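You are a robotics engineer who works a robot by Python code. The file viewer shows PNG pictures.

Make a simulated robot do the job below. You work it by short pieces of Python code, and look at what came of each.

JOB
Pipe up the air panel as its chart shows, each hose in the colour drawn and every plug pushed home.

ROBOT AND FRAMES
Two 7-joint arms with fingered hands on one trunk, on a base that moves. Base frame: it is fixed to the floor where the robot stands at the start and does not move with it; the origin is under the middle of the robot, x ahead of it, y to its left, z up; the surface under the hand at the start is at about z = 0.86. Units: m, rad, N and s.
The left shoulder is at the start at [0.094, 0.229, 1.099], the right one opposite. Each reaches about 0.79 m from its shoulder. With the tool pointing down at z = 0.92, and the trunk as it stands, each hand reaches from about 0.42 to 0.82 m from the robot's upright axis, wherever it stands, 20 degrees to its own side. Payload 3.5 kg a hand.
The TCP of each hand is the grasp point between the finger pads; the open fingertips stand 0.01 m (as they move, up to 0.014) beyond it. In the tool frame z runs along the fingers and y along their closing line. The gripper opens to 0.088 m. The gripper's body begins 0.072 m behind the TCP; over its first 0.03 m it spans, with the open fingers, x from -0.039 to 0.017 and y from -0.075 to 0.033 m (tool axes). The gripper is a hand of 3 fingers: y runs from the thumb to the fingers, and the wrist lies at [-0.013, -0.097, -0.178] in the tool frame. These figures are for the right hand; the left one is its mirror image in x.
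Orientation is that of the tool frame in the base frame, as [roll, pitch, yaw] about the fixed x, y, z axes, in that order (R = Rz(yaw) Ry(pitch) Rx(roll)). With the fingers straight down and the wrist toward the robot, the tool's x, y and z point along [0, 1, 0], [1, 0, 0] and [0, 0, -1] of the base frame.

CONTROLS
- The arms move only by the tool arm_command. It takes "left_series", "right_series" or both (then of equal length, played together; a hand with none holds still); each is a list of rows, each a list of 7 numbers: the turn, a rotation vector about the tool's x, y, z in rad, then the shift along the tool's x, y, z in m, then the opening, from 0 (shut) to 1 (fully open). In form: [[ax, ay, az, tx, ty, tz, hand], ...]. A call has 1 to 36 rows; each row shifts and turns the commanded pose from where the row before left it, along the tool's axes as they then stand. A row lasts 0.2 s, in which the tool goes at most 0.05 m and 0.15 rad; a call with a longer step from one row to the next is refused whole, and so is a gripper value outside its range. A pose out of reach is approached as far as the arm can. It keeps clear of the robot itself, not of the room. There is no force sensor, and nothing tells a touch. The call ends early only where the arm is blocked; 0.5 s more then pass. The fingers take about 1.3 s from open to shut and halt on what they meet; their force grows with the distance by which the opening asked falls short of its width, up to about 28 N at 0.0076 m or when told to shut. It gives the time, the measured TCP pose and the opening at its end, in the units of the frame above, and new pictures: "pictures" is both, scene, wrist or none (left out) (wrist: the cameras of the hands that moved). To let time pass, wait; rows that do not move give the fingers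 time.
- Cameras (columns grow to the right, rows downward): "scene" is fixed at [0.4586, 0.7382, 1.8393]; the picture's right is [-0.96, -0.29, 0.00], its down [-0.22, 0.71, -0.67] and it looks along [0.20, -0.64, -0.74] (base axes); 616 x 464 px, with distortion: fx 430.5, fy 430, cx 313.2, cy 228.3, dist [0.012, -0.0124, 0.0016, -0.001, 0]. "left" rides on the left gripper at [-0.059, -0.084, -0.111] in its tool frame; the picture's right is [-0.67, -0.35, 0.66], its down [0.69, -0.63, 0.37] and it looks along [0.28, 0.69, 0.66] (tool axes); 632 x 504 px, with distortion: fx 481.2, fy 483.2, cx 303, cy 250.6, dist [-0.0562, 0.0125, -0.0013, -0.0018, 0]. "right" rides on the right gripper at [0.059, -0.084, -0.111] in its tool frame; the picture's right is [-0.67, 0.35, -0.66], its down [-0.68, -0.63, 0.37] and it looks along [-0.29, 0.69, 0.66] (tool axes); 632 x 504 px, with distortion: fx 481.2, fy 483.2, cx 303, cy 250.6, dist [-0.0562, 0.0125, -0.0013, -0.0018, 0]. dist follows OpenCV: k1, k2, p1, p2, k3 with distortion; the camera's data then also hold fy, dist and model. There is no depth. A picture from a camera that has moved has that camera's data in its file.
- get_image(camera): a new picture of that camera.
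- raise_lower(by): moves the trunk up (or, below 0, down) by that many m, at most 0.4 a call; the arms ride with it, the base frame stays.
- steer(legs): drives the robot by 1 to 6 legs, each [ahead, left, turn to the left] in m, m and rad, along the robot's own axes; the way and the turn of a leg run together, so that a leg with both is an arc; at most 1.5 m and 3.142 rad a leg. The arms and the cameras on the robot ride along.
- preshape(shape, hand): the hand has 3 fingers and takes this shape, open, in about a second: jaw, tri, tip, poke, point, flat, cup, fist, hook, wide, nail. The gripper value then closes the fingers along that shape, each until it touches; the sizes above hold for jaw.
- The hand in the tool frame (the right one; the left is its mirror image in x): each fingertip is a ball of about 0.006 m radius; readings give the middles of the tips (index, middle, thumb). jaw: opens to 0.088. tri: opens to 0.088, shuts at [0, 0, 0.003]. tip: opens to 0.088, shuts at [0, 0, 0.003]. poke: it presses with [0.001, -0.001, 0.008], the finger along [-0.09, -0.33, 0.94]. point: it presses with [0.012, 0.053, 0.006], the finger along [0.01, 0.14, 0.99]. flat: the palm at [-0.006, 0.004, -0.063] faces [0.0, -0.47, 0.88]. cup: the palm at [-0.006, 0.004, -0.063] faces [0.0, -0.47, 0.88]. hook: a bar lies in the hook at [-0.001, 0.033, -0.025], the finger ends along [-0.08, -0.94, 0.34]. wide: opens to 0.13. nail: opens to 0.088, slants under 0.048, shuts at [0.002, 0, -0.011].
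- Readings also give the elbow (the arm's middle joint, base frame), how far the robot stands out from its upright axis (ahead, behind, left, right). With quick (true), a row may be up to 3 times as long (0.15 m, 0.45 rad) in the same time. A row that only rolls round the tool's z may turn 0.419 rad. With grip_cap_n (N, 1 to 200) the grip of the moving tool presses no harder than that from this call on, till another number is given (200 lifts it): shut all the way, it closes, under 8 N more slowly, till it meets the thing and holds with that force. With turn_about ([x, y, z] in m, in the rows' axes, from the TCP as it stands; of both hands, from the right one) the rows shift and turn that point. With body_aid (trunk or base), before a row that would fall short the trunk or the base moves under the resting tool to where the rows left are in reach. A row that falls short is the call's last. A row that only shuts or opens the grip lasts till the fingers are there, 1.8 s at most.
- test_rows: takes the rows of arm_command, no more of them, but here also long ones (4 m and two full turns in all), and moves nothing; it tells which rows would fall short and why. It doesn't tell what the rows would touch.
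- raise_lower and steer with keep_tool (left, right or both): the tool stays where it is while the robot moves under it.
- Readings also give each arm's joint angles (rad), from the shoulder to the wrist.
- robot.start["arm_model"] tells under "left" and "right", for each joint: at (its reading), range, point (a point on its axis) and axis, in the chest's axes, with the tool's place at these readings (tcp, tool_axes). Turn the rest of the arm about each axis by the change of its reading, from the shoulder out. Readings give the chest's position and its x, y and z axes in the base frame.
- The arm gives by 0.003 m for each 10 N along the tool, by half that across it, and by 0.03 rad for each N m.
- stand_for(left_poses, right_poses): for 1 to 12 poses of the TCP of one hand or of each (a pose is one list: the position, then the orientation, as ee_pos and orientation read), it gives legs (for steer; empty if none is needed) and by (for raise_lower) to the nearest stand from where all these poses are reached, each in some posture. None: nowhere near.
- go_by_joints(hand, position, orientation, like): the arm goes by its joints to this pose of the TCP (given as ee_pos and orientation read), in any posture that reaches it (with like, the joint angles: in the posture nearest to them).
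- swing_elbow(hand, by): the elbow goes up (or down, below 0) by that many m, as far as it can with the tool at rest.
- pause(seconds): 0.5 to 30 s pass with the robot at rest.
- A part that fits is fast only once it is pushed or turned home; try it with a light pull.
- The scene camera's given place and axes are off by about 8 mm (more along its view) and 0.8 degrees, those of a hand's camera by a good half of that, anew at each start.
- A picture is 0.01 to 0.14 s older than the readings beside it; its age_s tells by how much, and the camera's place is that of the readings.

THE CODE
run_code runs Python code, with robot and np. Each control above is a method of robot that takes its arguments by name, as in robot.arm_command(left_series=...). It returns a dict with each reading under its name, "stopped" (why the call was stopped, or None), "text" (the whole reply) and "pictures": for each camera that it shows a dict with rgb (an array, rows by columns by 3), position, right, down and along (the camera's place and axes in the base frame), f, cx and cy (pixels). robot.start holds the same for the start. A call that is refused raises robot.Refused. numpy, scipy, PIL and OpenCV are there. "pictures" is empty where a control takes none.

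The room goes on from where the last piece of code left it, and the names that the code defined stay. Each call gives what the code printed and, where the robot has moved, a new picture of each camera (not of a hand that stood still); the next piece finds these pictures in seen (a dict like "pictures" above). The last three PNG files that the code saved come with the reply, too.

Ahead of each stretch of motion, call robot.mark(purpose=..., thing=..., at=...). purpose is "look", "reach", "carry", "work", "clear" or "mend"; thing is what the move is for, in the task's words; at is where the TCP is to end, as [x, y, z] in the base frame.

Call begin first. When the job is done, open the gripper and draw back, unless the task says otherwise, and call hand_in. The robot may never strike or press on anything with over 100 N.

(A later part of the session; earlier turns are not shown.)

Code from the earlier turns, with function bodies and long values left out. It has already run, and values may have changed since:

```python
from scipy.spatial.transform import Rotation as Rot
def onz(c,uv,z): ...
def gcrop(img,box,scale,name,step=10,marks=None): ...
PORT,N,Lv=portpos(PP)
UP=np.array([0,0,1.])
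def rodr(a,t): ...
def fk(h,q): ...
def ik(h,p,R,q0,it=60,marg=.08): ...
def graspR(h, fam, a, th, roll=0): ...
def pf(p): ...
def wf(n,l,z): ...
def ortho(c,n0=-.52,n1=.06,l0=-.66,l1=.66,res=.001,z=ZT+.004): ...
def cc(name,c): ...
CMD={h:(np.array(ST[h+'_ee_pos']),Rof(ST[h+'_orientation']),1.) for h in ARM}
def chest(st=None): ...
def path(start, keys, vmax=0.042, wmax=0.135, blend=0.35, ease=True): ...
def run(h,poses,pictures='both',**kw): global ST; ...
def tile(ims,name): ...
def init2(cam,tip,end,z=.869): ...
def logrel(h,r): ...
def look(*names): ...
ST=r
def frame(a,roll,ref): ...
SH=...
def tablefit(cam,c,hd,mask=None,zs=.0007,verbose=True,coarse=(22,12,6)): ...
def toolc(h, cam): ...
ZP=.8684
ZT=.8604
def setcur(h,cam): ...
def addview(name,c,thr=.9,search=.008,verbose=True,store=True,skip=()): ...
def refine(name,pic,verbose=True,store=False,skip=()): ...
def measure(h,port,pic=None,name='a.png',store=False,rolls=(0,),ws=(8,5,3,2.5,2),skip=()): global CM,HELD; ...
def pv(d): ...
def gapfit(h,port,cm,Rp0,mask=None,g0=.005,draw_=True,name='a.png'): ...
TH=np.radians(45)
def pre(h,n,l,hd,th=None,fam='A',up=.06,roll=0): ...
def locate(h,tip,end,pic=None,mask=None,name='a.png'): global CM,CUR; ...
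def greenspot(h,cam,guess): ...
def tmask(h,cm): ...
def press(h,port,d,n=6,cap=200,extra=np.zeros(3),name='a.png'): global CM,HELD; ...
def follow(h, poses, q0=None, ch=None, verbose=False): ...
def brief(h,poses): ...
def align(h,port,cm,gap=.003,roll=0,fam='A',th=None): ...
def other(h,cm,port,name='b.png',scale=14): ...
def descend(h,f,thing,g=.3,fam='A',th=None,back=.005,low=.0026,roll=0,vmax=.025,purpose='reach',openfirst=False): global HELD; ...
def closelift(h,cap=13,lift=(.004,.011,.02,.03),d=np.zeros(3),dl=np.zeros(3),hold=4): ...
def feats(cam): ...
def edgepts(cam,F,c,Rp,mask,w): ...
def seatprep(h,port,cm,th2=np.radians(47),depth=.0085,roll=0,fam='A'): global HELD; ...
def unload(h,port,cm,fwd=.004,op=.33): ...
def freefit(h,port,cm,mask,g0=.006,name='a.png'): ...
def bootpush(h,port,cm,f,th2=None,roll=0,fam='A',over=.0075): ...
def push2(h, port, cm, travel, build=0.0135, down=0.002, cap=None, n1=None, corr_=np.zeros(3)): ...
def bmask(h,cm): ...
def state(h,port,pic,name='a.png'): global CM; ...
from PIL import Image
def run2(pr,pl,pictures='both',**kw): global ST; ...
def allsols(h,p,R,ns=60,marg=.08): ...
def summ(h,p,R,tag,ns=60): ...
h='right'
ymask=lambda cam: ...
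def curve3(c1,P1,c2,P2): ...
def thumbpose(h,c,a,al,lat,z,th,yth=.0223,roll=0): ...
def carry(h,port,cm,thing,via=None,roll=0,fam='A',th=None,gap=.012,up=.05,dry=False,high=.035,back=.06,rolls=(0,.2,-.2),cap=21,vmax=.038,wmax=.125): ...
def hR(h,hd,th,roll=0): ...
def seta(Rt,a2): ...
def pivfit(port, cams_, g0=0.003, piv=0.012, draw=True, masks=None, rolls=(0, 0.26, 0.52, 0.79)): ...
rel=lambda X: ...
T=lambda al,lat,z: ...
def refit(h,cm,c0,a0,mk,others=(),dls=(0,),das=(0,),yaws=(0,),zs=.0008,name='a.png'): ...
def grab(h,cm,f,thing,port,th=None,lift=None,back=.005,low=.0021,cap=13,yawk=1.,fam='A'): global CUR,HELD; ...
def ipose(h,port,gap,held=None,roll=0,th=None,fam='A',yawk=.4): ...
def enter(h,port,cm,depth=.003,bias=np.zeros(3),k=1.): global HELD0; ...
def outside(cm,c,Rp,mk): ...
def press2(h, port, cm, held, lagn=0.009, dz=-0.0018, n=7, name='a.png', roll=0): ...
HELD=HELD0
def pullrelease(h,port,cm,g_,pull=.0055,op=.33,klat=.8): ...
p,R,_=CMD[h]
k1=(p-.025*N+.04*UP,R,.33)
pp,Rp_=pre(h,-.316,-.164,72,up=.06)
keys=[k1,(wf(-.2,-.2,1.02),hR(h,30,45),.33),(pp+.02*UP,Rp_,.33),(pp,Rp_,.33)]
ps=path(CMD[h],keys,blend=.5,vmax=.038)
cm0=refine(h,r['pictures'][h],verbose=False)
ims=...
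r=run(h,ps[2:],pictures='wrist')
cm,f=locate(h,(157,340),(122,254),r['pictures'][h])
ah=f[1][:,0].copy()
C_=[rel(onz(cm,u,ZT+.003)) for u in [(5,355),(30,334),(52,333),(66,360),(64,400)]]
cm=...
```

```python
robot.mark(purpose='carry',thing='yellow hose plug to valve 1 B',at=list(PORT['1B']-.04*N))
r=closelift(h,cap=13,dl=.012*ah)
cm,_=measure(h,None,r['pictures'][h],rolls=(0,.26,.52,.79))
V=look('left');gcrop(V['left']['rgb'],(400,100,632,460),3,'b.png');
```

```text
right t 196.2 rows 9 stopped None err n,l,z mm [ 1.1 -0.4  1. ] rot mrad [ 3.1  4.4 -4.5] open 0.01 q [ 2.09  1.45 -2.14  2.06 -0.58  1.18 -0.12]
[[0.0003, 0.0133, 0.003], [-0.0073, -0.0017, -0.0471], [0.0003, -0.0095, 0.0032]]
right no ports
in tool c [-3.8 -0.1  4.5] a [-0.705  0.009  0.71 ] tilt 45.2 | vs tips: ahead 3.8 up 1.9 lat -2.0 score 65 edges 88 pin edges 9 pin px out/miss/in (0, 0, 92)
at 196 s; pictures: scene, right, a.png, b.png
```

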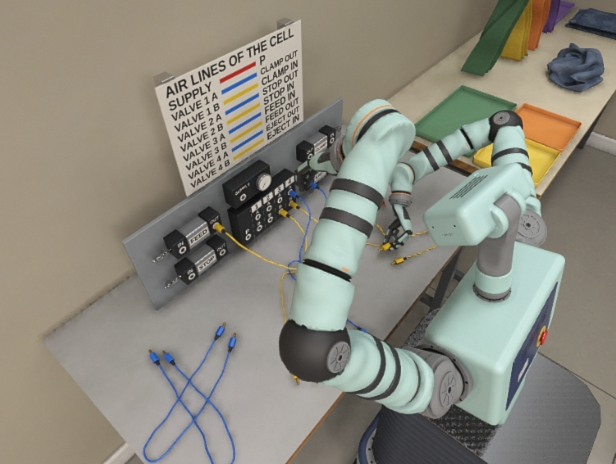

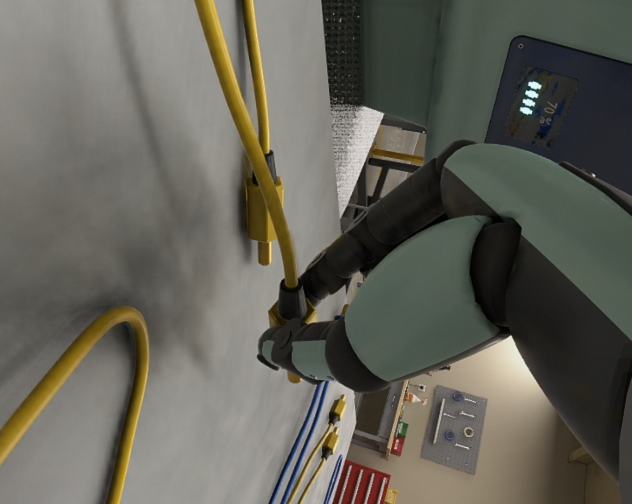

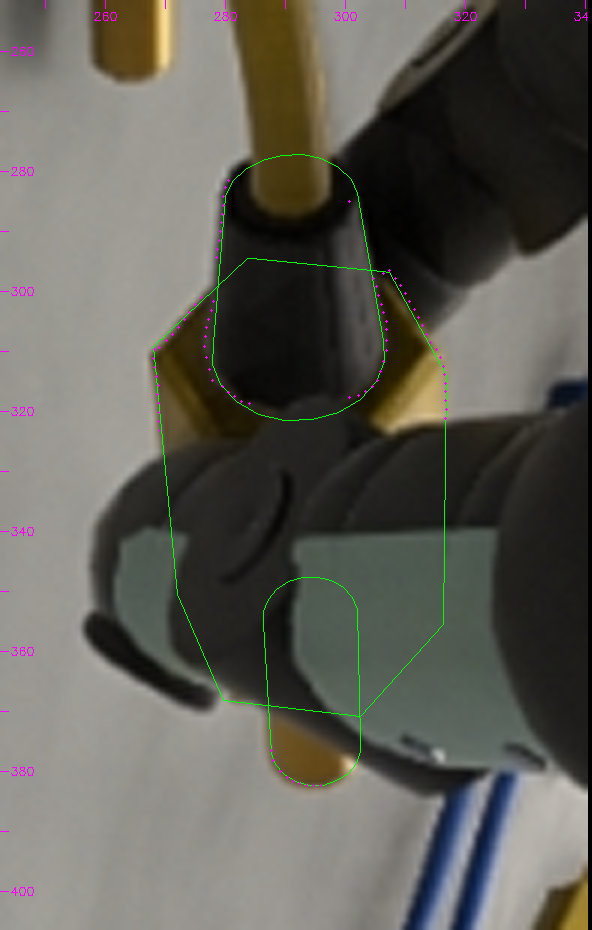

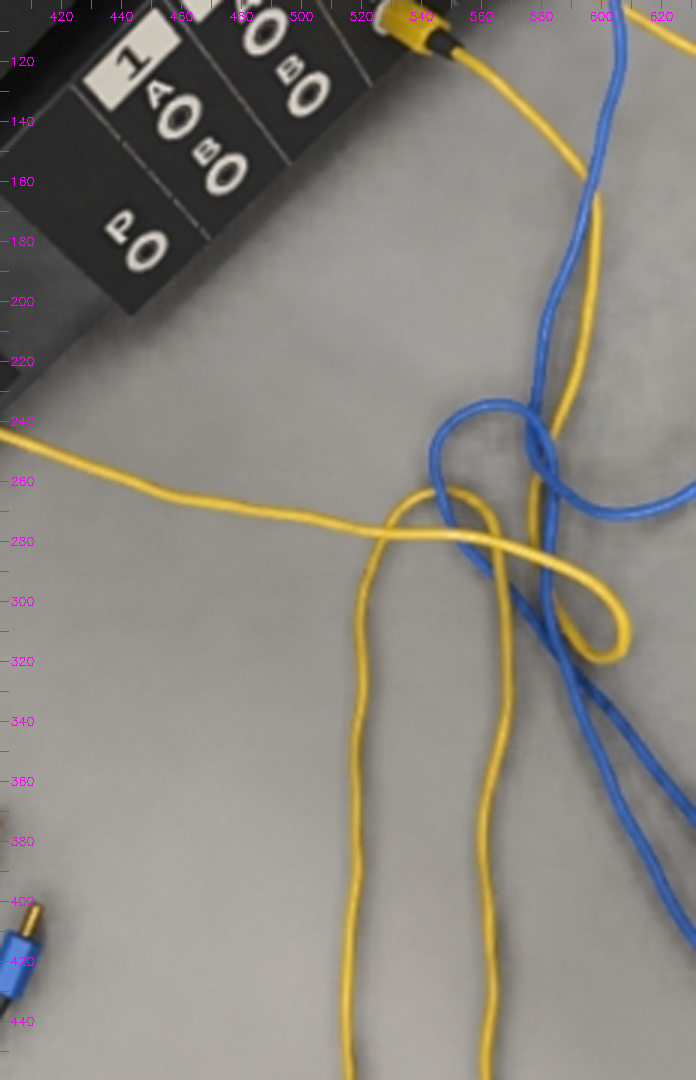

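```python
cm=carry(h,'1B',cm,'yellow hose plug to valve 1 B',via=[(wf(-.29,-.06,.96),hR(h,60,45),0),(wf(-.15,.07,.995),hR(h,22,45),0)],back=.035,high=.018,vmax=.034)
other(h,cm,'1B');
```

```text
15 every row is in reach
right t 200.4 rows 15 stopped None err n,l,z mm [1.1 1.3 1. ] rot mrad [0.1 4.9 0.7] open 0.009 q [ 2.28  0.56 -2.21  1.49  0.3  -0.13  1.12]
[[0.0007, 0.0121, 0.0037], [-0.0067, -0.002, -0.0489], [0.0007, -0.0093, 0.0034]]
right ['1A', '1B', '2B', 'FI', 'SI'] pose corr [ 0.6  0.7  0.3 -1.8 -1.2 -0.4] res px 0.04
in tool c [-3.8  1.1  6.2] a [-0.745 -0.002  0.667] tilt 41.8 | vs tips: ahead 5.1 up 1.0 lat -0.3 score 64 edges 91 pin edges 11 pin px out/miss/in (0, 0, 116)
pin tip from port n,l,z mm [-9.29  2.33  1.65] axis yaw,pitch deg [-0.3  3.2]
px per mm n,l,z [array([-0.47, -0.4 ]), array([-0.6 ,  0.58]), array([-0.32, -0.39])]
at 201 s; pictures: scene, right, a.png, b.png
```

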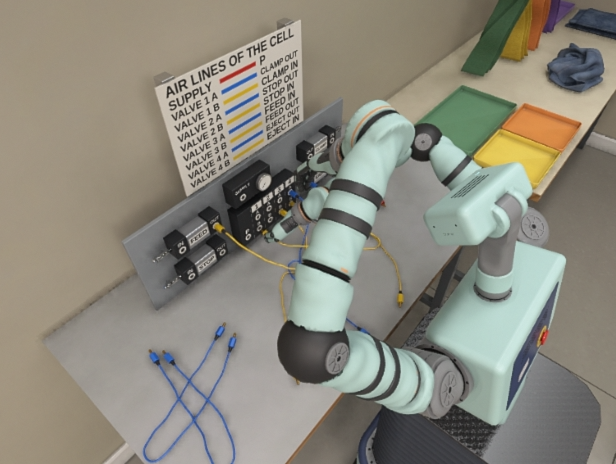

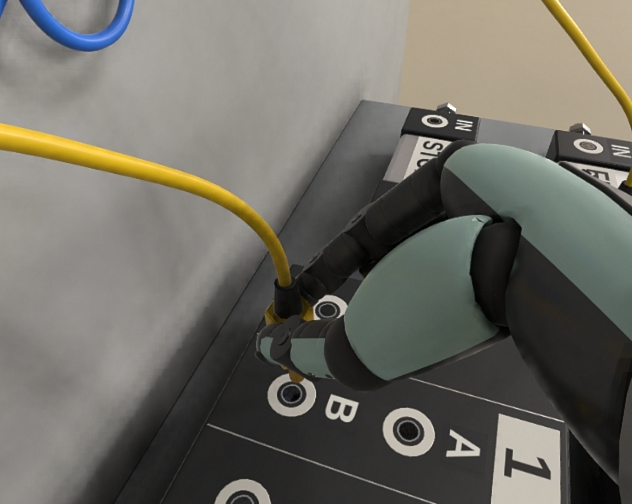

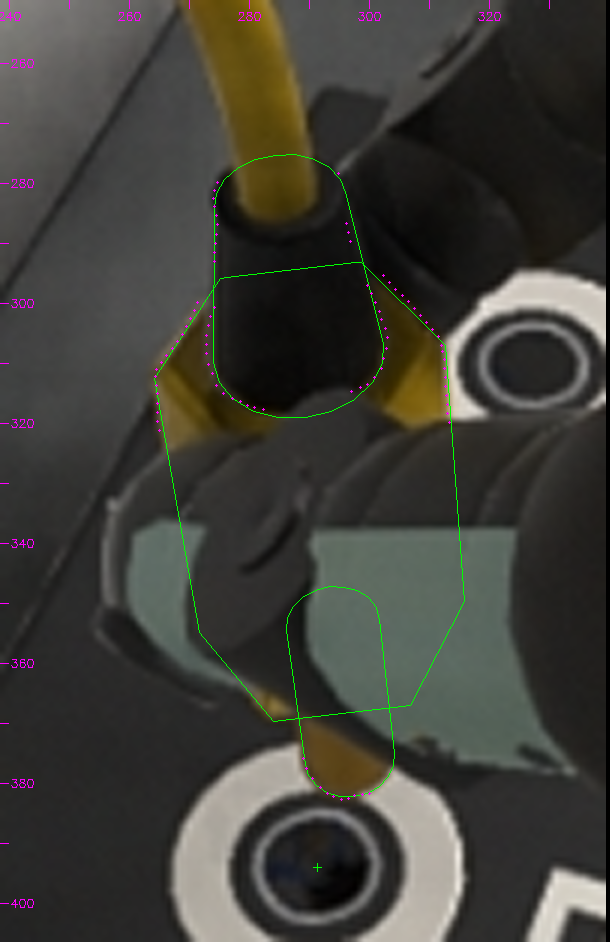

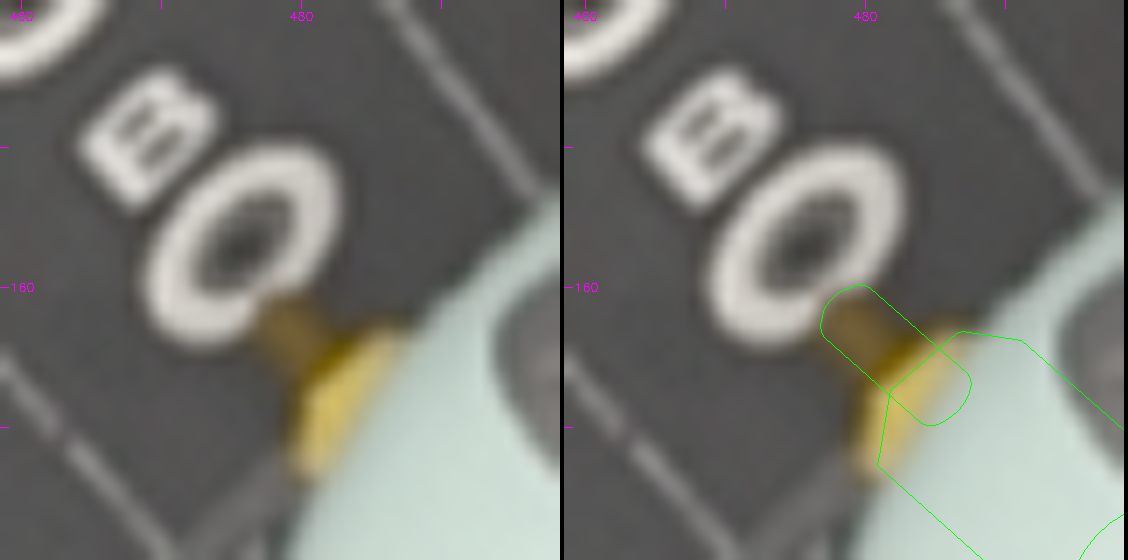

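```python
cm=align(h,'1B',cm,gap=.0035);other(h,cm,'1B');
```

```text
right t 201.2 rows 2 stopped None err n,l,z mm [-1.5 -0.5 -0.1] rot mrad [2.8 1.2 0.3] open 0.009 q [ 2.29  0.54 -2.26  1.42  0.3  -0.01  1.12]
right ['P', '1A', '1B', '2B', 'FI', 'SI'] pose corr [ 1.9 -0.2  1.  -1.  -1.3 -0.1] res px 0.07
in tool c [-3.7  0.9  5.8] a [-0.746  0.006  0.666] tilt 41.8 | vs tips: ahead 4.8 up 1.2 lat -0.5 score 68 edges 92 pin edges 10 pin px out/miss/in (0, 0, 103)
pin tip from port n,l,z mm [-3.42  0.09 -0.52] axis yaw,pitch deg [0.2 0. ]
px per mm n,l,z [array([-0.47, -0.4 ]), array([-0.6 ,  0.58]), array([-0.32, -0.39])]
at 201 s; pictures: scene, right, a.png, b.png
```

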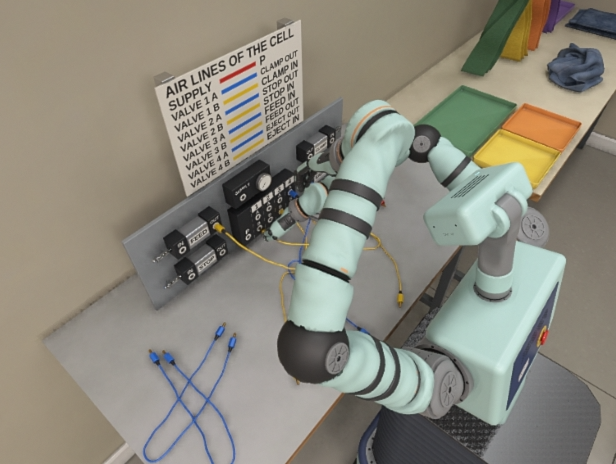

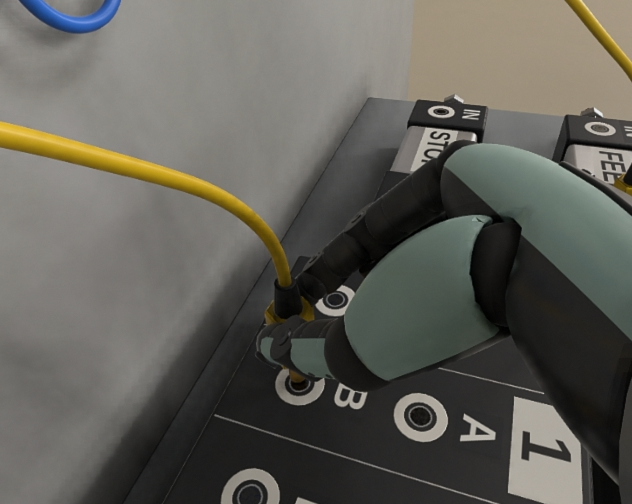

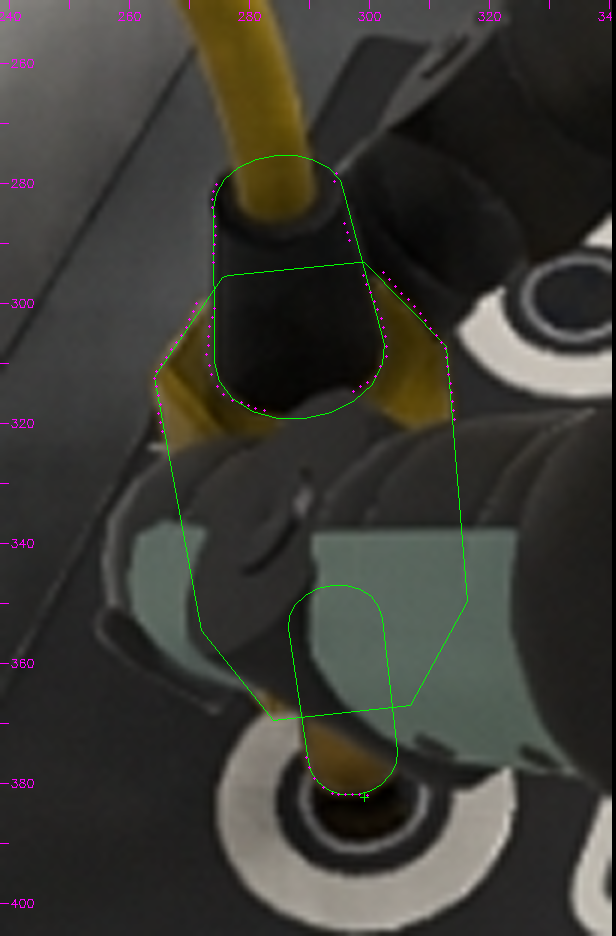

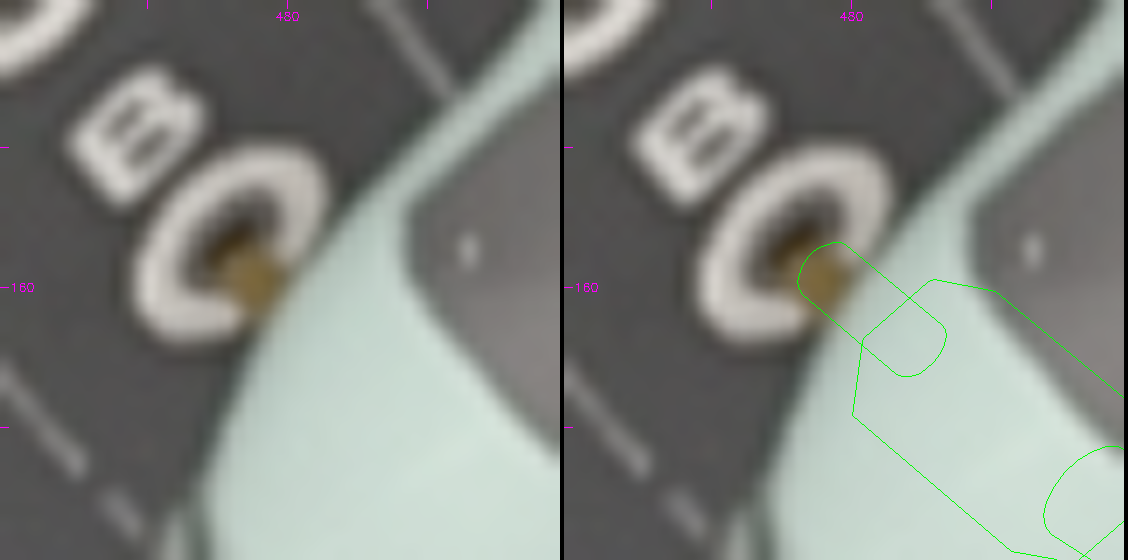

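```python
cm=enter(h,'1B',cm,depth=.004,bias=-.0005*Lv)
```

```text
right t 202.1 rows 3 stopped None err n,l,z mm [-2.7 -0.3 -0.6] rot mrad [ 0.1  1.1 -1. ] open 0.009 q [ 2.28  0.52 -2.26  1.39  0.3   0.02  1.11]
[ 0.7 12.1  3.7  0.7 -9.3  3.4]
right ['P', '1A', '1B', '2B', 'FI', 'SI'] pose corr [-0.3  1.   1.   0.   0.4  2.4] res px 0.13
in tool c [-3.4  1.2  5.7] a [-0.757  0.023  0.653] tilt 40.8 | vs tips: ahead 4.5 up 1.0 lat -0.2 score 54 edges 90 pin edges 3 pin px out/miss/in (0, 0, 0)
pin tip from port n,l,z mm [ 1.85  0.18 -0.32] axis yaw,pitch deg [1.2 1. ]
lag [1.9 0.1 0.6]
at 202 s; pictures: scene, right, a.png
```

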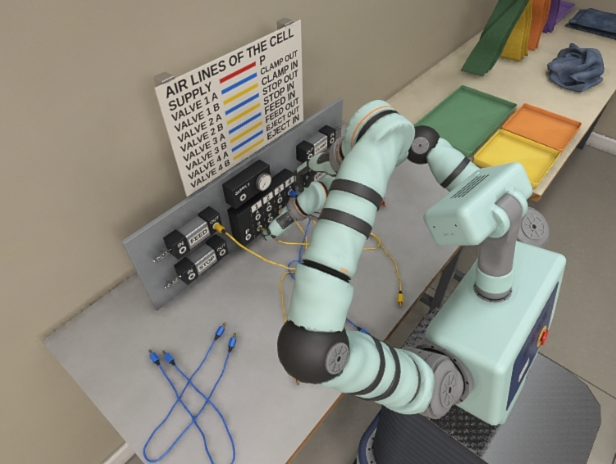

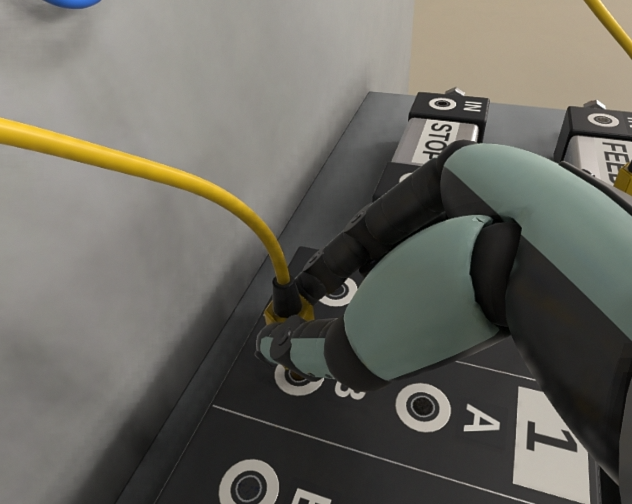

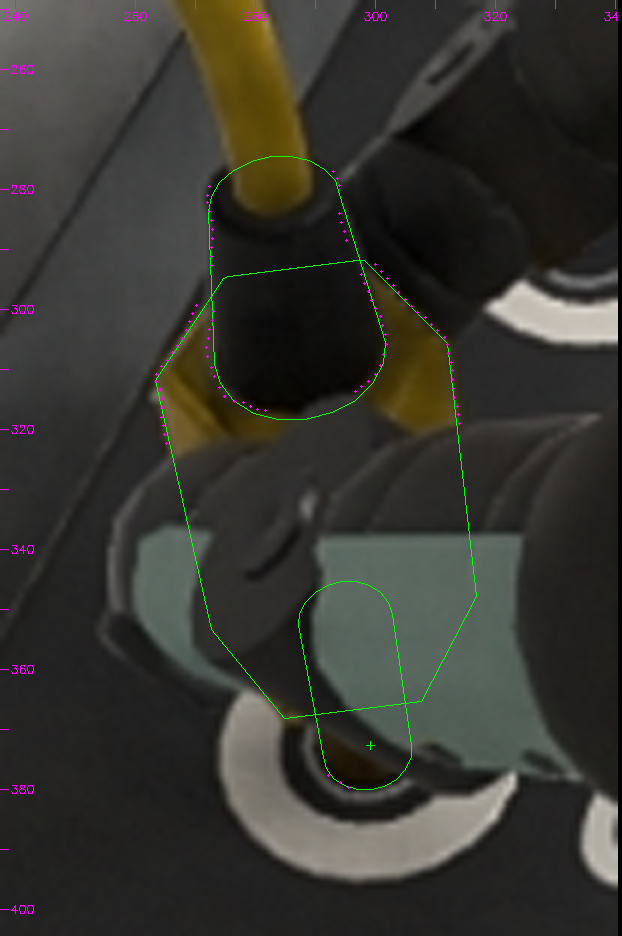

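```python
def press2(h,port,cm,held,lagn=.009,dz=-.0012,dl=.002,n=7,name='a.png',roll=0):
    global HELD
    setcur(h,cm);p,R,_=CMD[h];e=PORT[port]-(p+R@held[0]);d=e@N-SH[1]/2-.0005;lat=e-(e@N)*N;print('to go',round(d*1e3,1),'lat',pv(lat))
    tot=d+lagn;u=rodr(N,roll)@UP;side=-R[:,1];side=side-(side@N)*N;ps=[];HELD=held
    for i in range(n):
        x=tot*(i+1)/n;k=np.clip((x-(d-.007))/(.007+lagn),0,1);ps.append((p+lat*min(1,(i+1)/2)+x*N+dz*u*k+dl*side*min(1,k*1.6),R,0))
    r=run(h,ps,pictures='wrist',grip_cap_n=200);logrel(h,r);print(np.array(r[h+'_fingertips'])[[0,2]].ravel()*1e3)
    cm=refine(h,r['pictures'][h]);p,R=toolc(h,cm);print('lag',pv(CMD[h][0]-p),'tips from face',pv(p+R@[0,0,.0033]-PORT[port]))
    g=gapfit(h,port,cm,frame(N,np.arctan2((R@held[1])[2,1],(R@held[1])[:,1]@Lv),UP),tmask(h,cm),g0=.0055,name=name)
    pivfit(port,[cm],g0=2*g[0],piv=.006,masks=[tmask(h,cm)])
    return cm,g
cm,g=press2(h,'1B',cm,HELD0,lagn=.010,dl=.0016)
```

```text
to go 12.0 lat [0.  0.7 0.6]
right t 203.9 rows 7 stopped None err n,l,z mm [-8.6  1.5  2.1] rot mrad [-3.7  3.6 -8.3] open 0.009 q [ 2.26  0.49 -2.28  1.27  0.28  0.12  1.09]
[ 0.6 10.3  1.6  4.2 -9.2  2. ]
right ['1A', '2B', 'FI', 'SO', 'SI'] pose corr [-0.7  0.6  2.   0.3 -0.  -0.3] res px 0.18
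lag [ 7.4 -1.5 -2. ] tips from face [-14.3  -0.9   0.3]
gap mm 0.8 score 52 [-12.8   0.    0.1]
1B gap mm 1.1 score 51 centre [-13.1  -0.1   0.1] yaw,pitch [ 0.4 -0.4]
at 204 s; pictures: scene, right, a.png
```

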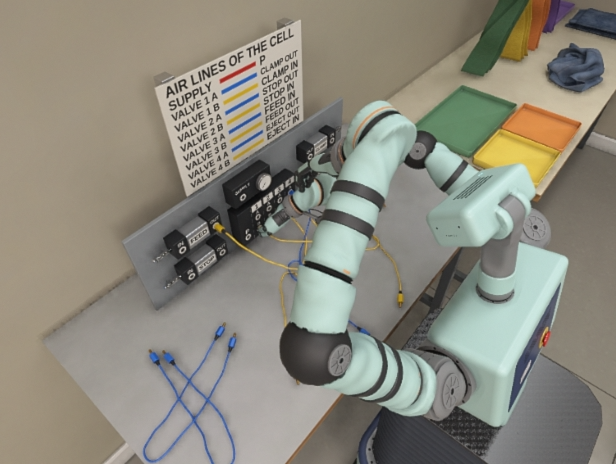

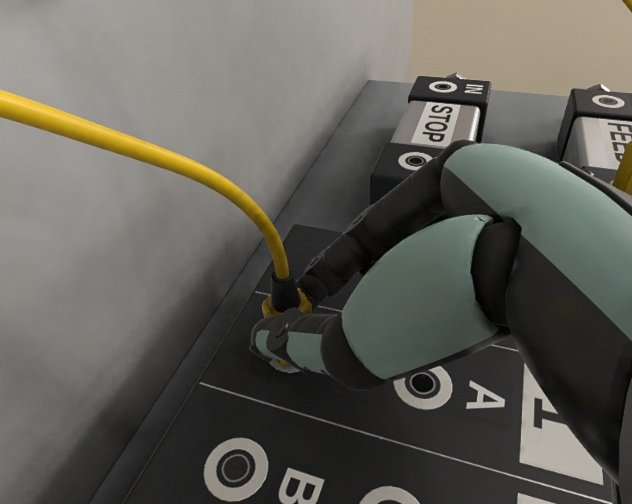

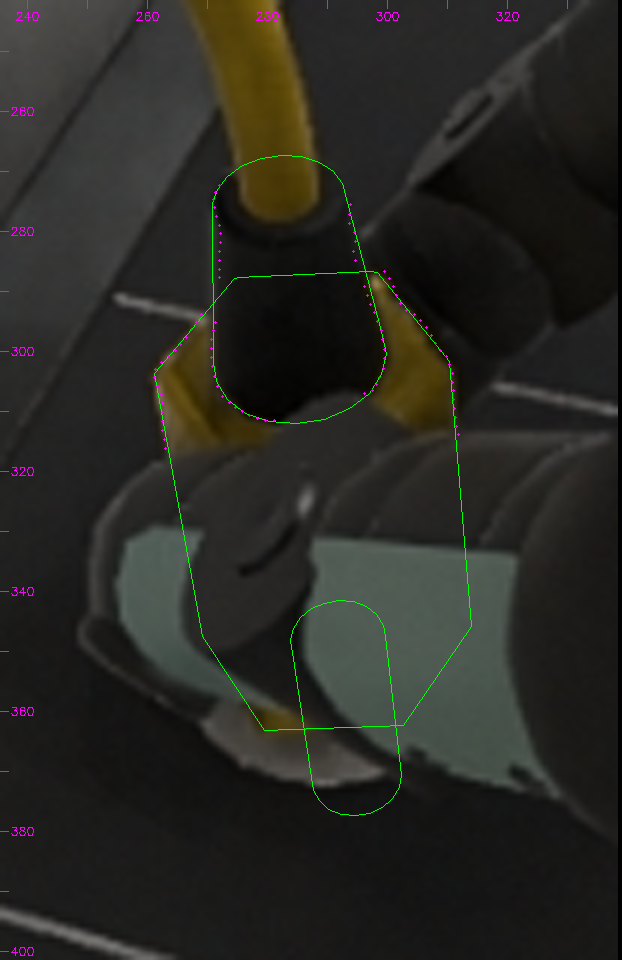

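```python
cm,g=press(h,'1B',.002,n=1,extra=-.0003*Lv,name=None)
if g[0]<.0013: cm,g=pullrelease(h,'1B',cm,g)
```

```text
right t 204.5 rows 1 stopped None err n,l,z mm [-8.2  1.9  2.2] rot mrad [-4.3  3.6 -9. ] open 0.0091 q [ 2.25  0.48 -2.29  1.25  0.28  0.13  1.09]
[ 1.2 10.3  3.2  4.1 -9.1  2.5]
right ['1A', '2B', 'FI', 'SO', 'SI'] pose corr [ 1.  -0.1  1.  -0.4 -0.2  0.1] res px 0.07
lag [ 7.9 -1.6 -2.3] tips from face [-12.8  -1.1   0.6]
gap mm 0.9 score 51 [-12.9  -0.   -0. ]
right t 205.5 rows 3 stopped None err n,l,z mm [ 2.1 -0.8  0.1] rot mrad [-2.  -3.3 -0.8] open 0.0083 q [ 2.27  0.51 -2.27  1.32  0.29  0.07  1.09]
[-0.2 10.4  3.2  3.5 -8.1  2.4]
pull lag [-2.8  0.3  0.2]
gap mm 0.7 score 48 [-12.7  -0.1  -0.1]
right t 207.0 rows 1 stopped None err n,l,z mm [ 0.4 -1.6 -1.4] rot mrad [ 0.3 -1.3  0.7] open 0.0309 q [ 2.27  0.51 -2.28  1.32  0.29  0.07  1.1 ]
[ -0.5  19.6   2.   -0.4 -21.7   1.7]
gap mm 0.7 score 61 [-12.7  -0.2  -0.3]
at 207 s; pictures: scene, right, a.png
```

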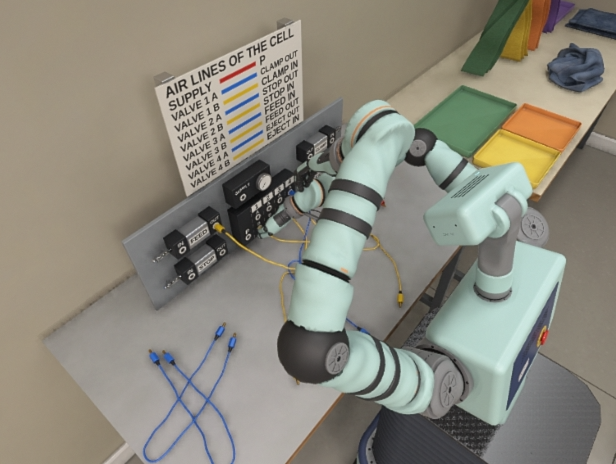

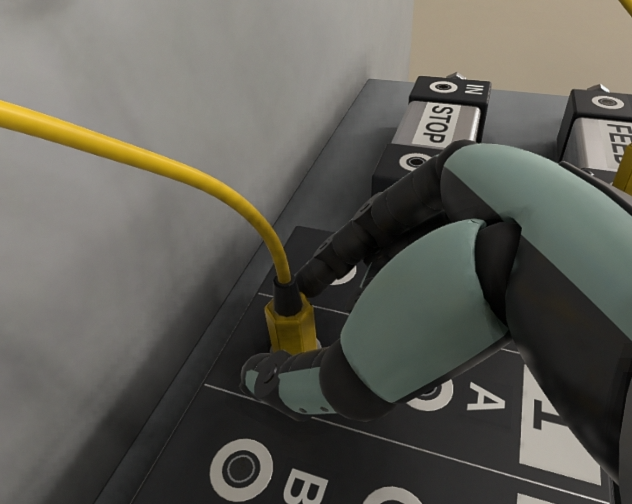

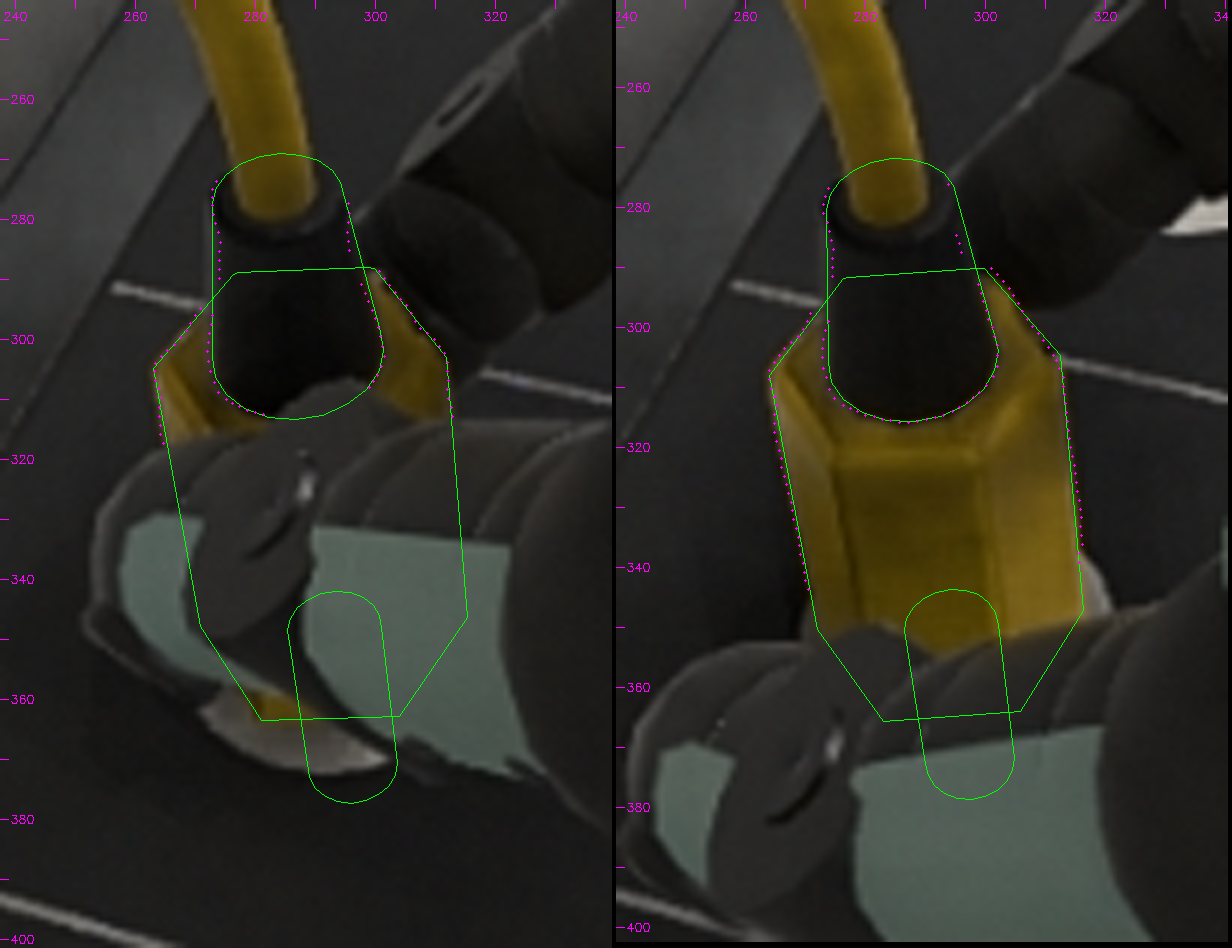

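```python
V=look('scene');cs=cc('scene',V['scene']);gcrop(V['scene']['rgb'],(340,200,440,345),6,'a.png')
h='right'
for th in (20,30,45):
    summ(h,*pre(h,-.162,-.284,157,np.radians(th),up=0),f'R1 A {th}',40)
summ(h,*pre(h,-.179,-.324,156,np.radians(30),up=0),f'R2 A 30',40)
summ(h,*pre(h,-.162,-.284,157,np.radians(35),fam='B',up=0),f'R1 B 35',40)
summ(h,*pre(h,-.39,-.11,125,TH,up=0),f'Y3b',40)
summ(h,*pre(h,-.39,.05,170,TH,up=0),f'B2',40)
summ(h,*pre(h,-.351,.284,144,TH,up=0),f'Y4a',40);
```

```text
R1 A 20 7
    [ 1.75  0.88 -1.61  1.16 -2.66  2.78 -1.91] [-0.32 -0.35  1.11]
    [ 2.    0.81 -2.13  1.15 -1.9   2.25 -1.58] [-0.31 -0.32  1.16]
    [ 2.15  0.68 -2.49  1.14 -1.49  2.   -1.54] [-0.31 -0.28  1.19]
R1 A 30 8
    [ 1.84  0.77 -1.88  0.92 -2.4   2.74 -2.11] [-0.31 -0.32  1.11]
    [ 1.97  0.69 -2.25  0.92 -1.86  2.42 -1.93] [-0.3  -0.29  1.14]
    [ 2.04  0.62 -2.49  0.91 -1.58  2.27 -1.9 ] [-0.3  -0.27  1.15]
R1 A 45 0
R2 A 30 9
    [ 1.79  0.91 -1.8   1.06 -2.51  2.77 -2.12] [-0.32 -0.36  1.11]
    [ 1.87  0.89 -1.97  1.05 -2.22  2.57 -1.97] [-0.32 -0.35  1.13]
    [ 2.    0.81 -2.29  1.05 -1.81  2.31 -1.85] [-0.32 -0.33  1.16]
R1 B 35 22
    [ 1.16  1.   -0.65  0.99  2.78 -2.1  -0.02] [-0.38 -0.43  1.  ]
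    [ 1.76  1.12 -2.01  0.99 -2.78 -1.69 -0.64] [-0.36 -0.42  1.12]
    [ 1.79  1.1  -2.08  1.   -2.73 -1.68 -0.67] [-0.35 -0.41  1.12]
    [ 1.17  1.01 -0.67  0.99 -1.77  2.09  1.68] [-0.38 -0.43  1.  ]
    [1.86 0.29 2.25 0.99 0.49 2.78 0.15] [-0.29 -0.23  1.09]
    [ 1.93  1.01 -2.45  0.99 -0.32  1.69  1.29] [-0.34 -0.39  1.14]
Y3b 7
    [ 1.26  0.98 -1.07  1.97 -1.59  2.17 -0.32] [-0.36 -0.42  1.01]
    [ 1.4   1.03 -1.25  1.97 -1.45  2.02 -0.33] [-0.36 -0.42  1.04]
    [ 2.07  0.97 -2.11  1.96 -0.87  1.57 -0.6 ] [-0.34 -0.36  1.18]
B2 15
    [ 1.76  0.18 -1.43  1.3  -2.78 -2.78 -1.98] [-0.3  -0.15  1.05]
    [ 1.76  0.18 -1.43  1.3  -2.78 -2.78 -1.98] [-0.3  -0.15  1.05]
    [ 1.76  0.18 -1.44  1.3  -2.78 -2.77 -1.99] [-0.3  -0.15  1.05]
    [ 1.78  0.19 -1.46  1.3  -2.01  2.72 -1.25] [-0.3  -0.15  1.06]
    [ 1.8   0.19 -1.49  1.3  -1.94  2.67 -1.22] [-0.3  -0.15  1.07]
    [ 1.81  0.19 -1.5   1.3  -1.92  2.65 -1.22] [-0.3  -0.15  1.07]
Y4a 0
at 207 s; pictures: a.png
```

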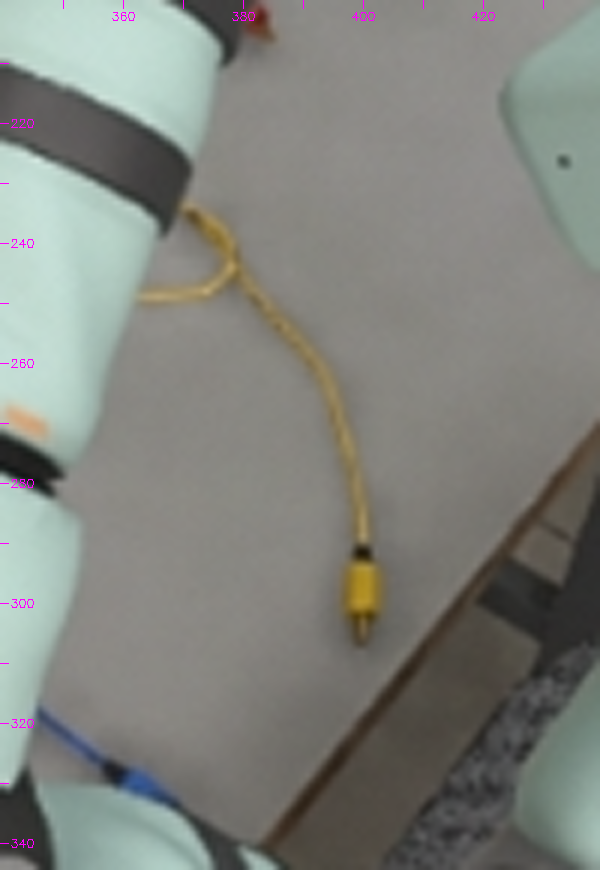

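```python
h='right';p,R,_=CMD[h]
keysR=[(p-.025*N+.045*UP,R,.33),(wf(-.13,-.04,1.06),hR(h,3,45),.33),(wf(-.19,-.24,1.08),hR(h,15,45),.33)]
psR=path(CMD[h],keysR,blend=.5);print(len(psR),brief(h,psR))
h='left';TH2=np.radians(43)
def jpath(h,q0,q1,n=12):
    Rc_,pc_=chest()
    for u in np.linspace(0,1,n):
        q=np.array(q0)*(1-u)+np.array(q1)*u;p,R,pts,axs=fk(h,q);P=Rc_@p+pc_;RR=Rc_@R
        print(np.round(pf(P),2),'wrist',np.round(pf(Rc_@pts[6]+pc_),2),'cam',np.round(pf(P+RR@[-.059 if h=='left' else .059,-.084,-.111]),2),'elbow',np.round(pf(Rc_@pts[3]+pc_),2))
pp,Rp_=pre(h,-.137,.331,-70,TH2,up=.08);Rc_,pc_=chest()
q1,ok=ik(h,Rc_.T@(pp-pc_),Rc_.T@Rp_,[1.8,1.1,-1.9,.85,-1,2.25,-1]);print(ok,np.round(q1,2))
jpath(h,ST['left_joint angles'],q1)
pi_=PORT['SO']-.03*N;Ri=graspR(h,'A',N,TH,np.radians(-20));print('roll -20: tool z',pv(Ri[:,2]),'cam',pf(pi_+Ri@[-.059,-.084,-.111]))
o=follow(h,path((pp,Rp_,0),[(pp-.08*UP,Rp_,0),(pp,Rp_,0),(pi_-.04*N,Ri,0),(pi_+.02*N,Ri,0)]),q0=q1)
for q,ok in o[::2]: print(ok,np.round(q,2))
```

```text
11 every row is in reach
True [ 1.84  1.14 -2.    0.77 -1.12  2.44 -0.93]
[-0.33  0.16  1.32] wrist [-0.4   0.17  1.46] cam [-0.41  0.1   1.43] elbow [-0.5   0.39  1.33]
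[-0.25  0.14  1.33] wrist [-0.33  0.17  1.45] cam [-0.35  0.1   1.44] elbow [-0.48  0.39  1.32]
[-0.16  0.14  1.34] wrist [-0.26  0.19  1.44] cam [-0.28  0.11  1.43] elbow [-0.46  0.39  1.31]
[-0.08  0.16  1.36] wrist [-0.21  0.21  1.42] cam [-0.22  0.14  1.41] elbow [-0.44  0.39  1.3 ]
[-0.02  0.18  1.38] wrist [-0.16  0.23  1.4 ] cam [-0.17  0.16  1.37] elbow [-0.43  0.39  1.28]
[0.02 0.2  1.38] wrist [-0.12  0.25  1.38] cam [-0.12  0.2   1.32] elbow [-0.41  0.39  1.26]
[0.03 0.2  1.35] wrist [-0.09  0.27  1.33] cam [-0.09  0.24  1.26] elbow [-0.4   0.4   1.25]
[0.03 0.2  1.28] wrist [-0.08  0.3   1.28] cam [-0.06  0.29  1.2 ] elbow [-0.39  0.4   1.23]
[0.01 0.21 1.18] wrist [-0.07  0.32  1.22] cam [-0.05  0.34  1.14] elbow [-0.38  0.4   1.2 ]
[-0.03  0.24  1.08] wrist [-0.08  0.36  1.15] cam [-0.05  0.39  1.09] elbow [-0.37  0.41  1.18]
[-0.08  0.29  1.  ] wrist [-0.09  0.4   1.1 ] cam [-0.07  0.43  1.03] elbow [-0.37  0.41  1.16]
[-0.14  0.34  0.95] wrist [-0.11  0.44  1.06] cam [-0.1   0.48  0.99] elbow [-0.36  0.42  1.14]
roll -20: tool z [ 707.1 -241.8 -664.5] cam [-0.1502  0.2748  0.9461]
True [ 1.74  1.14 -1.86  0.76 -1.18  2.41 -0.9 ]
True [ 1.6   1.12 -1.63  0.74 -1.31  2.39 -0.87]
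True [ 1.66  1.19 -1.57  0.84 -1.25  2.35 -0.66]
True [ 1.5   1.27 -1.3   1.06 -1.    1.91 -0.13]
True [ 1.36  1.32 -1.12  1.28 -0.83  1.47  0.29]
True [ 1.25  1.34 -1.01  1.48 -0.75  1.03  0.66]
True [ 1.24  1.33 -1.02  1.66 -0.76  0.58  1.09]
True [ 1.35  1.21 -1.12  1.53 -0.81  0.46  1.27]
at 207 s; pictures: scene
```

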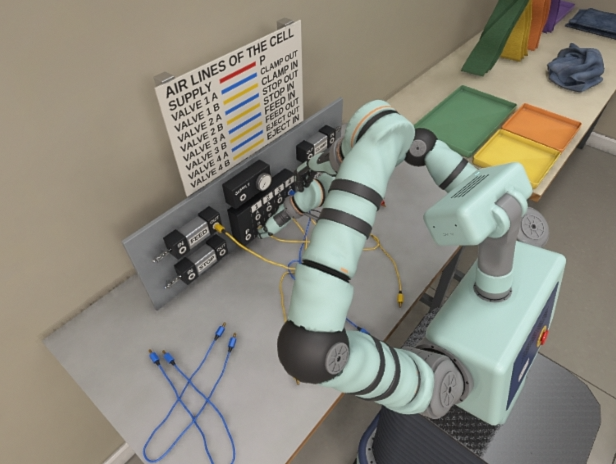

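```python
for (n_,l_,z_,hd) in [(-.27,.34,1.08,-45),(-.3,.33,1.1,-55)]:
    Pm,Rm=wf(n_,l_,z_),hR(h,hd,43)
    q1,ok=ik(h,Rc_.T@(Pm-pc_),Rc_.T@Rm,[2.0,1.4,-1.8,1.7,-.7,1.6,-.3]);print(ok,np.round(q1,2));jpath(h,ST['left_joint angles'],q1,9)
    o=follow(h,path((Pm,Rm,0),[(pp,Rp_,0),(pp-.08*UP,Rp_,0)]),q0=q1);print([int(k[1]) for k in o],np.round(o[-1][0],2))
```

```text
True [ 2.22  1.91 -1.82  1.71 -0.92  1.83  0.18]
[-0.33  0.16  1.32] wrist [-0.4   0.17  1.46] cam [-0.41  0.1   1.43] elbow [-0.5   0.39  1.33]
[-0.25  0.16  1.34] wrist [-0.34  0.2   1.44] cam [-0.35  0.12  1.44] elbow [-0.49  0.41  1.31]
[-0.17  0.18  1.37] wrist [-0.3   0.23  1.44] cam [-0.31  0.16  1.43] elbow [-0.49  0.43  1.29]
[-0.13  0.21  1.41] wrist [-0.26  0.27  1.43] cam [-0.28  0.2   1.41] elbow [-0.49  0.45  1.27]
[-0.12  0.23  1.43] wrist [-0.25  0.3   1.4 ] cam [-0.26  0.24  1.37] elbow [-0.5   0.47  1.25]
[-0.13  0.23  1.39] wrist [-0.24  0.33  1.37] cam [-0.24  0.28  1.3 ] elbow [-0.51  0.49  1.23]
[-0.16  0.24  1.3 ] wrist [-0.24  0.36  1.31] cam [-0.24  0.34  1.23] elbow [-0.53  0.5   1.21]
[-0.2   0.27  1.18] wrist [-0.26  0.4   1.25] cam [-0.26  0.41  1.17] elbow [-0.54  0.51  1.19]
[-0.27  0.34  1.08] wrist [-0.28  0.44  1.19] cam [-0.29  0.48  1.12] elbow [-0.56  0.52  1.18]
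[1, 1, 1, 1, 1, 1, 1, 1] [ 1.55  1.09 -1.61  0.71 -1.31  2.35 -0.88]
True [ 2.26  1.91 -1.8   1.72 -0.99  2.04  0.04]
[-0.33  0.16  1.32] wrist [-0.4   0.17  1.46] cam [-0.41  0.1   1.43] elbow [-0.5   0.39  1.33]
[-0.25  0.15  1.34] wrist [-0.35  0.2   1.45] cam [-0.36  0.12  1.44] elbow [-0.49  0.41  1.31]
[-0.18  0.17  1.38] wrist [-0.3   0.23  1.44] cam [-0.32  0.15  1.44] elbow [-0.49  0.43  1.29]
[-0.14  0.2   1.43] wrist [-0.27  0.26  1.44] cam [-0.29  0.19  1.42] elbow [-0.5   0.45  1.27]
[-0.14  0.21  1.45] wrist [-0.26  0.3   1.42] cam [-0.27  0.23  1.37] elbow [-0.5   0.47  1.25]
[-0.16  0.21  1.41] wrist [-0.26  0.32  1.38] cam [-0.26  0.28  1.31] elbow [-0.51  0.48  1.23]
[-0.19  0.22  1.31] wrist [-0.26  0.35  1.32] cam [-0.25  0.34  1.25] elbow [-0.53  0.5   1.21]
[-0.24  0.26  1.2 ] wrist [-0.27  0.39  1.26] cam [-0.27  0.41  1.19] elbow [-0.54  0.51  1.19]
[-0.3   0.33  1.1 ] wrist [-0.29  0.43  1.21] cam [-0.3   0.48  1.14] elbow [-0.56  0.52  1.18]
[1, 1, 1, 1, 1, 1, 1, 1, 1] [ 1.55  1.09 -1.61  0.71 -1.31  2.35 -0.88]
at 207 s; pictures: none, as the robot has not moved
```

```python
robot.mark(purpose='clear',thing='plug in valve 1 B',at=list(keysR[-1][0]))
r=run('right',psR,pictures='wrist');logrel('right',r)
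robot.mark(purpose='reach',thing='blue hose plug',at=list(pp-.08*UP))
r=robot.preshape(shape='tip',hand='left');ST=r
Pm,Rm=wf(-.27,.34,1.08),hR('left',-45,43)
r=robot.go_by_joints(hand='left',position=[float(x) for x in Pm],orientation=[float(x) for x in Rot.from_matrix(Rm).as_euler('xyz')],like=[2.15,1.85,-1.85,1.7,-.9,1.82,.15]);ST=r
print(r['text']);CMD['left']=(Pm,Rm,1.)
```

```text
right t 209.7 rows 11 stopped None err n,l,z mm [ 2.1 -0.7 -2.5] rot mrad [-3.1  1.4 -4.7] open 0.0309 q [ 2.85  1.73 -2.47  1.97 -0.71  0.84  1.05]
time: 215.3
left_ee_pos: [0.7218, 0.3537, 1.0805]
left_orientation: [-3.139, -0.755, -1.182]
left_opening: 0.0877
left_shape: tip
left_fingertips: [[-0.0003, 0.0496, 0.0015], [0.007, -0.0037, -0.0402], [0.0001, -0.0505, 0.0006]]
left_joint angles: [2.157, 1.922, -1.747, 1.714, -0.92, 1.838, 0.183]
left_elbow: [0.5138, 0.6286, 1.1766]
right_ee_pos: [0.5744, -0.2162, 1.0792]
right_orientation: [-3.136, 0.783, 3.019]
right_opening: 0.0309
right_shape: tip
right_fingertips: [[-0.0005, 0.0196, 0.002], [-0.0076, -0.0026, -0.04], [-0.0004, -0.0217, 0.0017]]
right_joint angles: [2.85, 1.73, -2.466, 1.967, -0.705, 0.84, 1.045]
right_elbow: [0.1579, -0.3185, 1.223]
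trunk travel left (down, up): [-0.155, 0.3]
robot x, y, heading: [0.1913, 0.2033, -0.388]
stands out: [0.531, 0.242, 0.584, 0.572]
chest position: [0.2331, 0.1861, 1.0723]
chest axes: [[0.8993, -0.3675, -0.2372], [0.3782, 0.9257, -0.0003], [0.2197, -0.0894, 0.9715]]
at 215 s; pictures: scene, right, left
```

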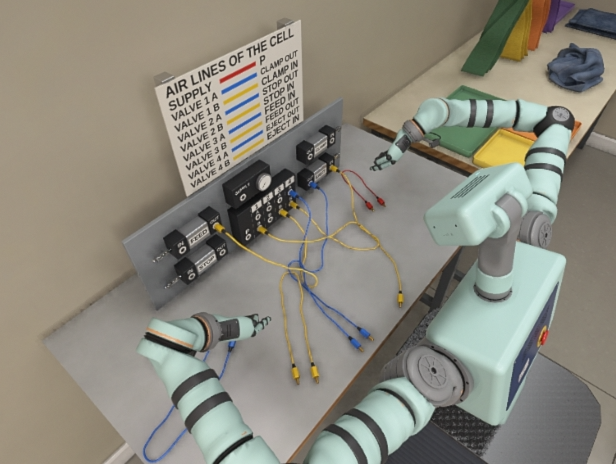

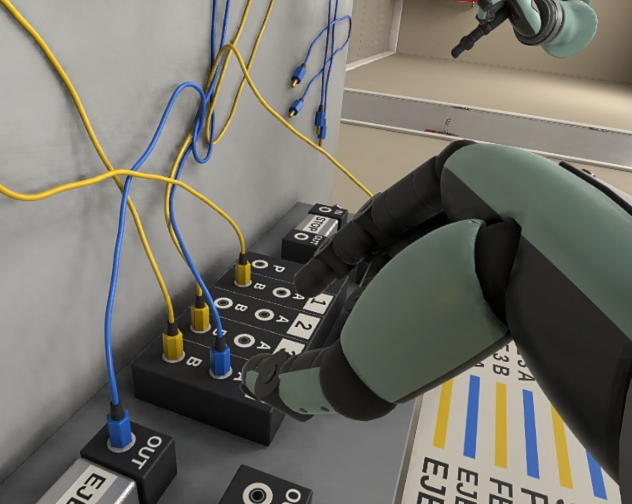

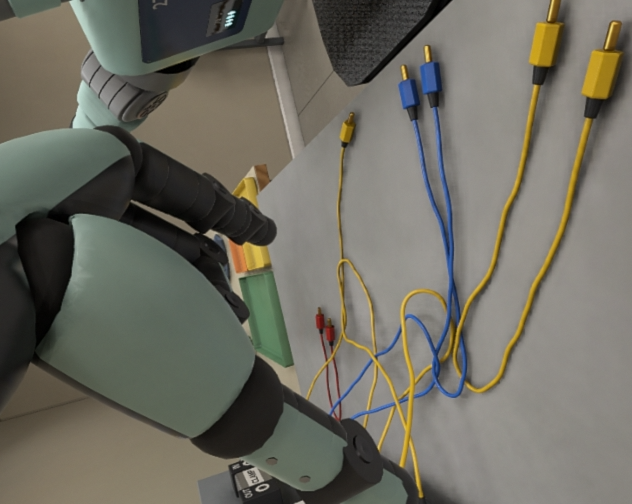

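```python
V=look('scene');cs=cc('scene',V['scene']);Image.fromarray(ortho(cs,z=ZP,res=.001,l0=-.5,l1=.5)).save('b.png')
h='left';COLOR='blue'
pp,Rp_=pre(h,-.135,.328,-66,TH2,up=.06)
keys=[(pp+.03*UP,Rp_,.33),(pp,Rp_,.33)];ps=path(CMD[h],keys,blend=.5);t=brief(h,path(CMD[h],keys+[(pp-.06*UP,Rp_,.33)],blend=.5,vmax=.06,wmax=.2));print(len(ps),t)
if 'every row' in t:
    r=run(h,ps,pictures='wrist');logrel(h,r);print(r[h+'_fingertips']);addview(h,r['pictures'][h])
```

```text
6 every row is in reach
left t 217.0 rows 6 stopped None err n,l,z mm [ 0.8 -0.8 -0.4] rot mrad [-2.6  2.5  0.1] open 0.0294 q [ 1.76  1.2  -1.84  0.86 -1.08  2.26 -0.73]
[[0.0007, 0.0171, 0.0023], [0.007, -0.0037, -0.0402], [0.0005, -0.0199, 0.0022]]
left ports l,z offsets mm:
at 217 s; pictures: scene, left, b.png
```

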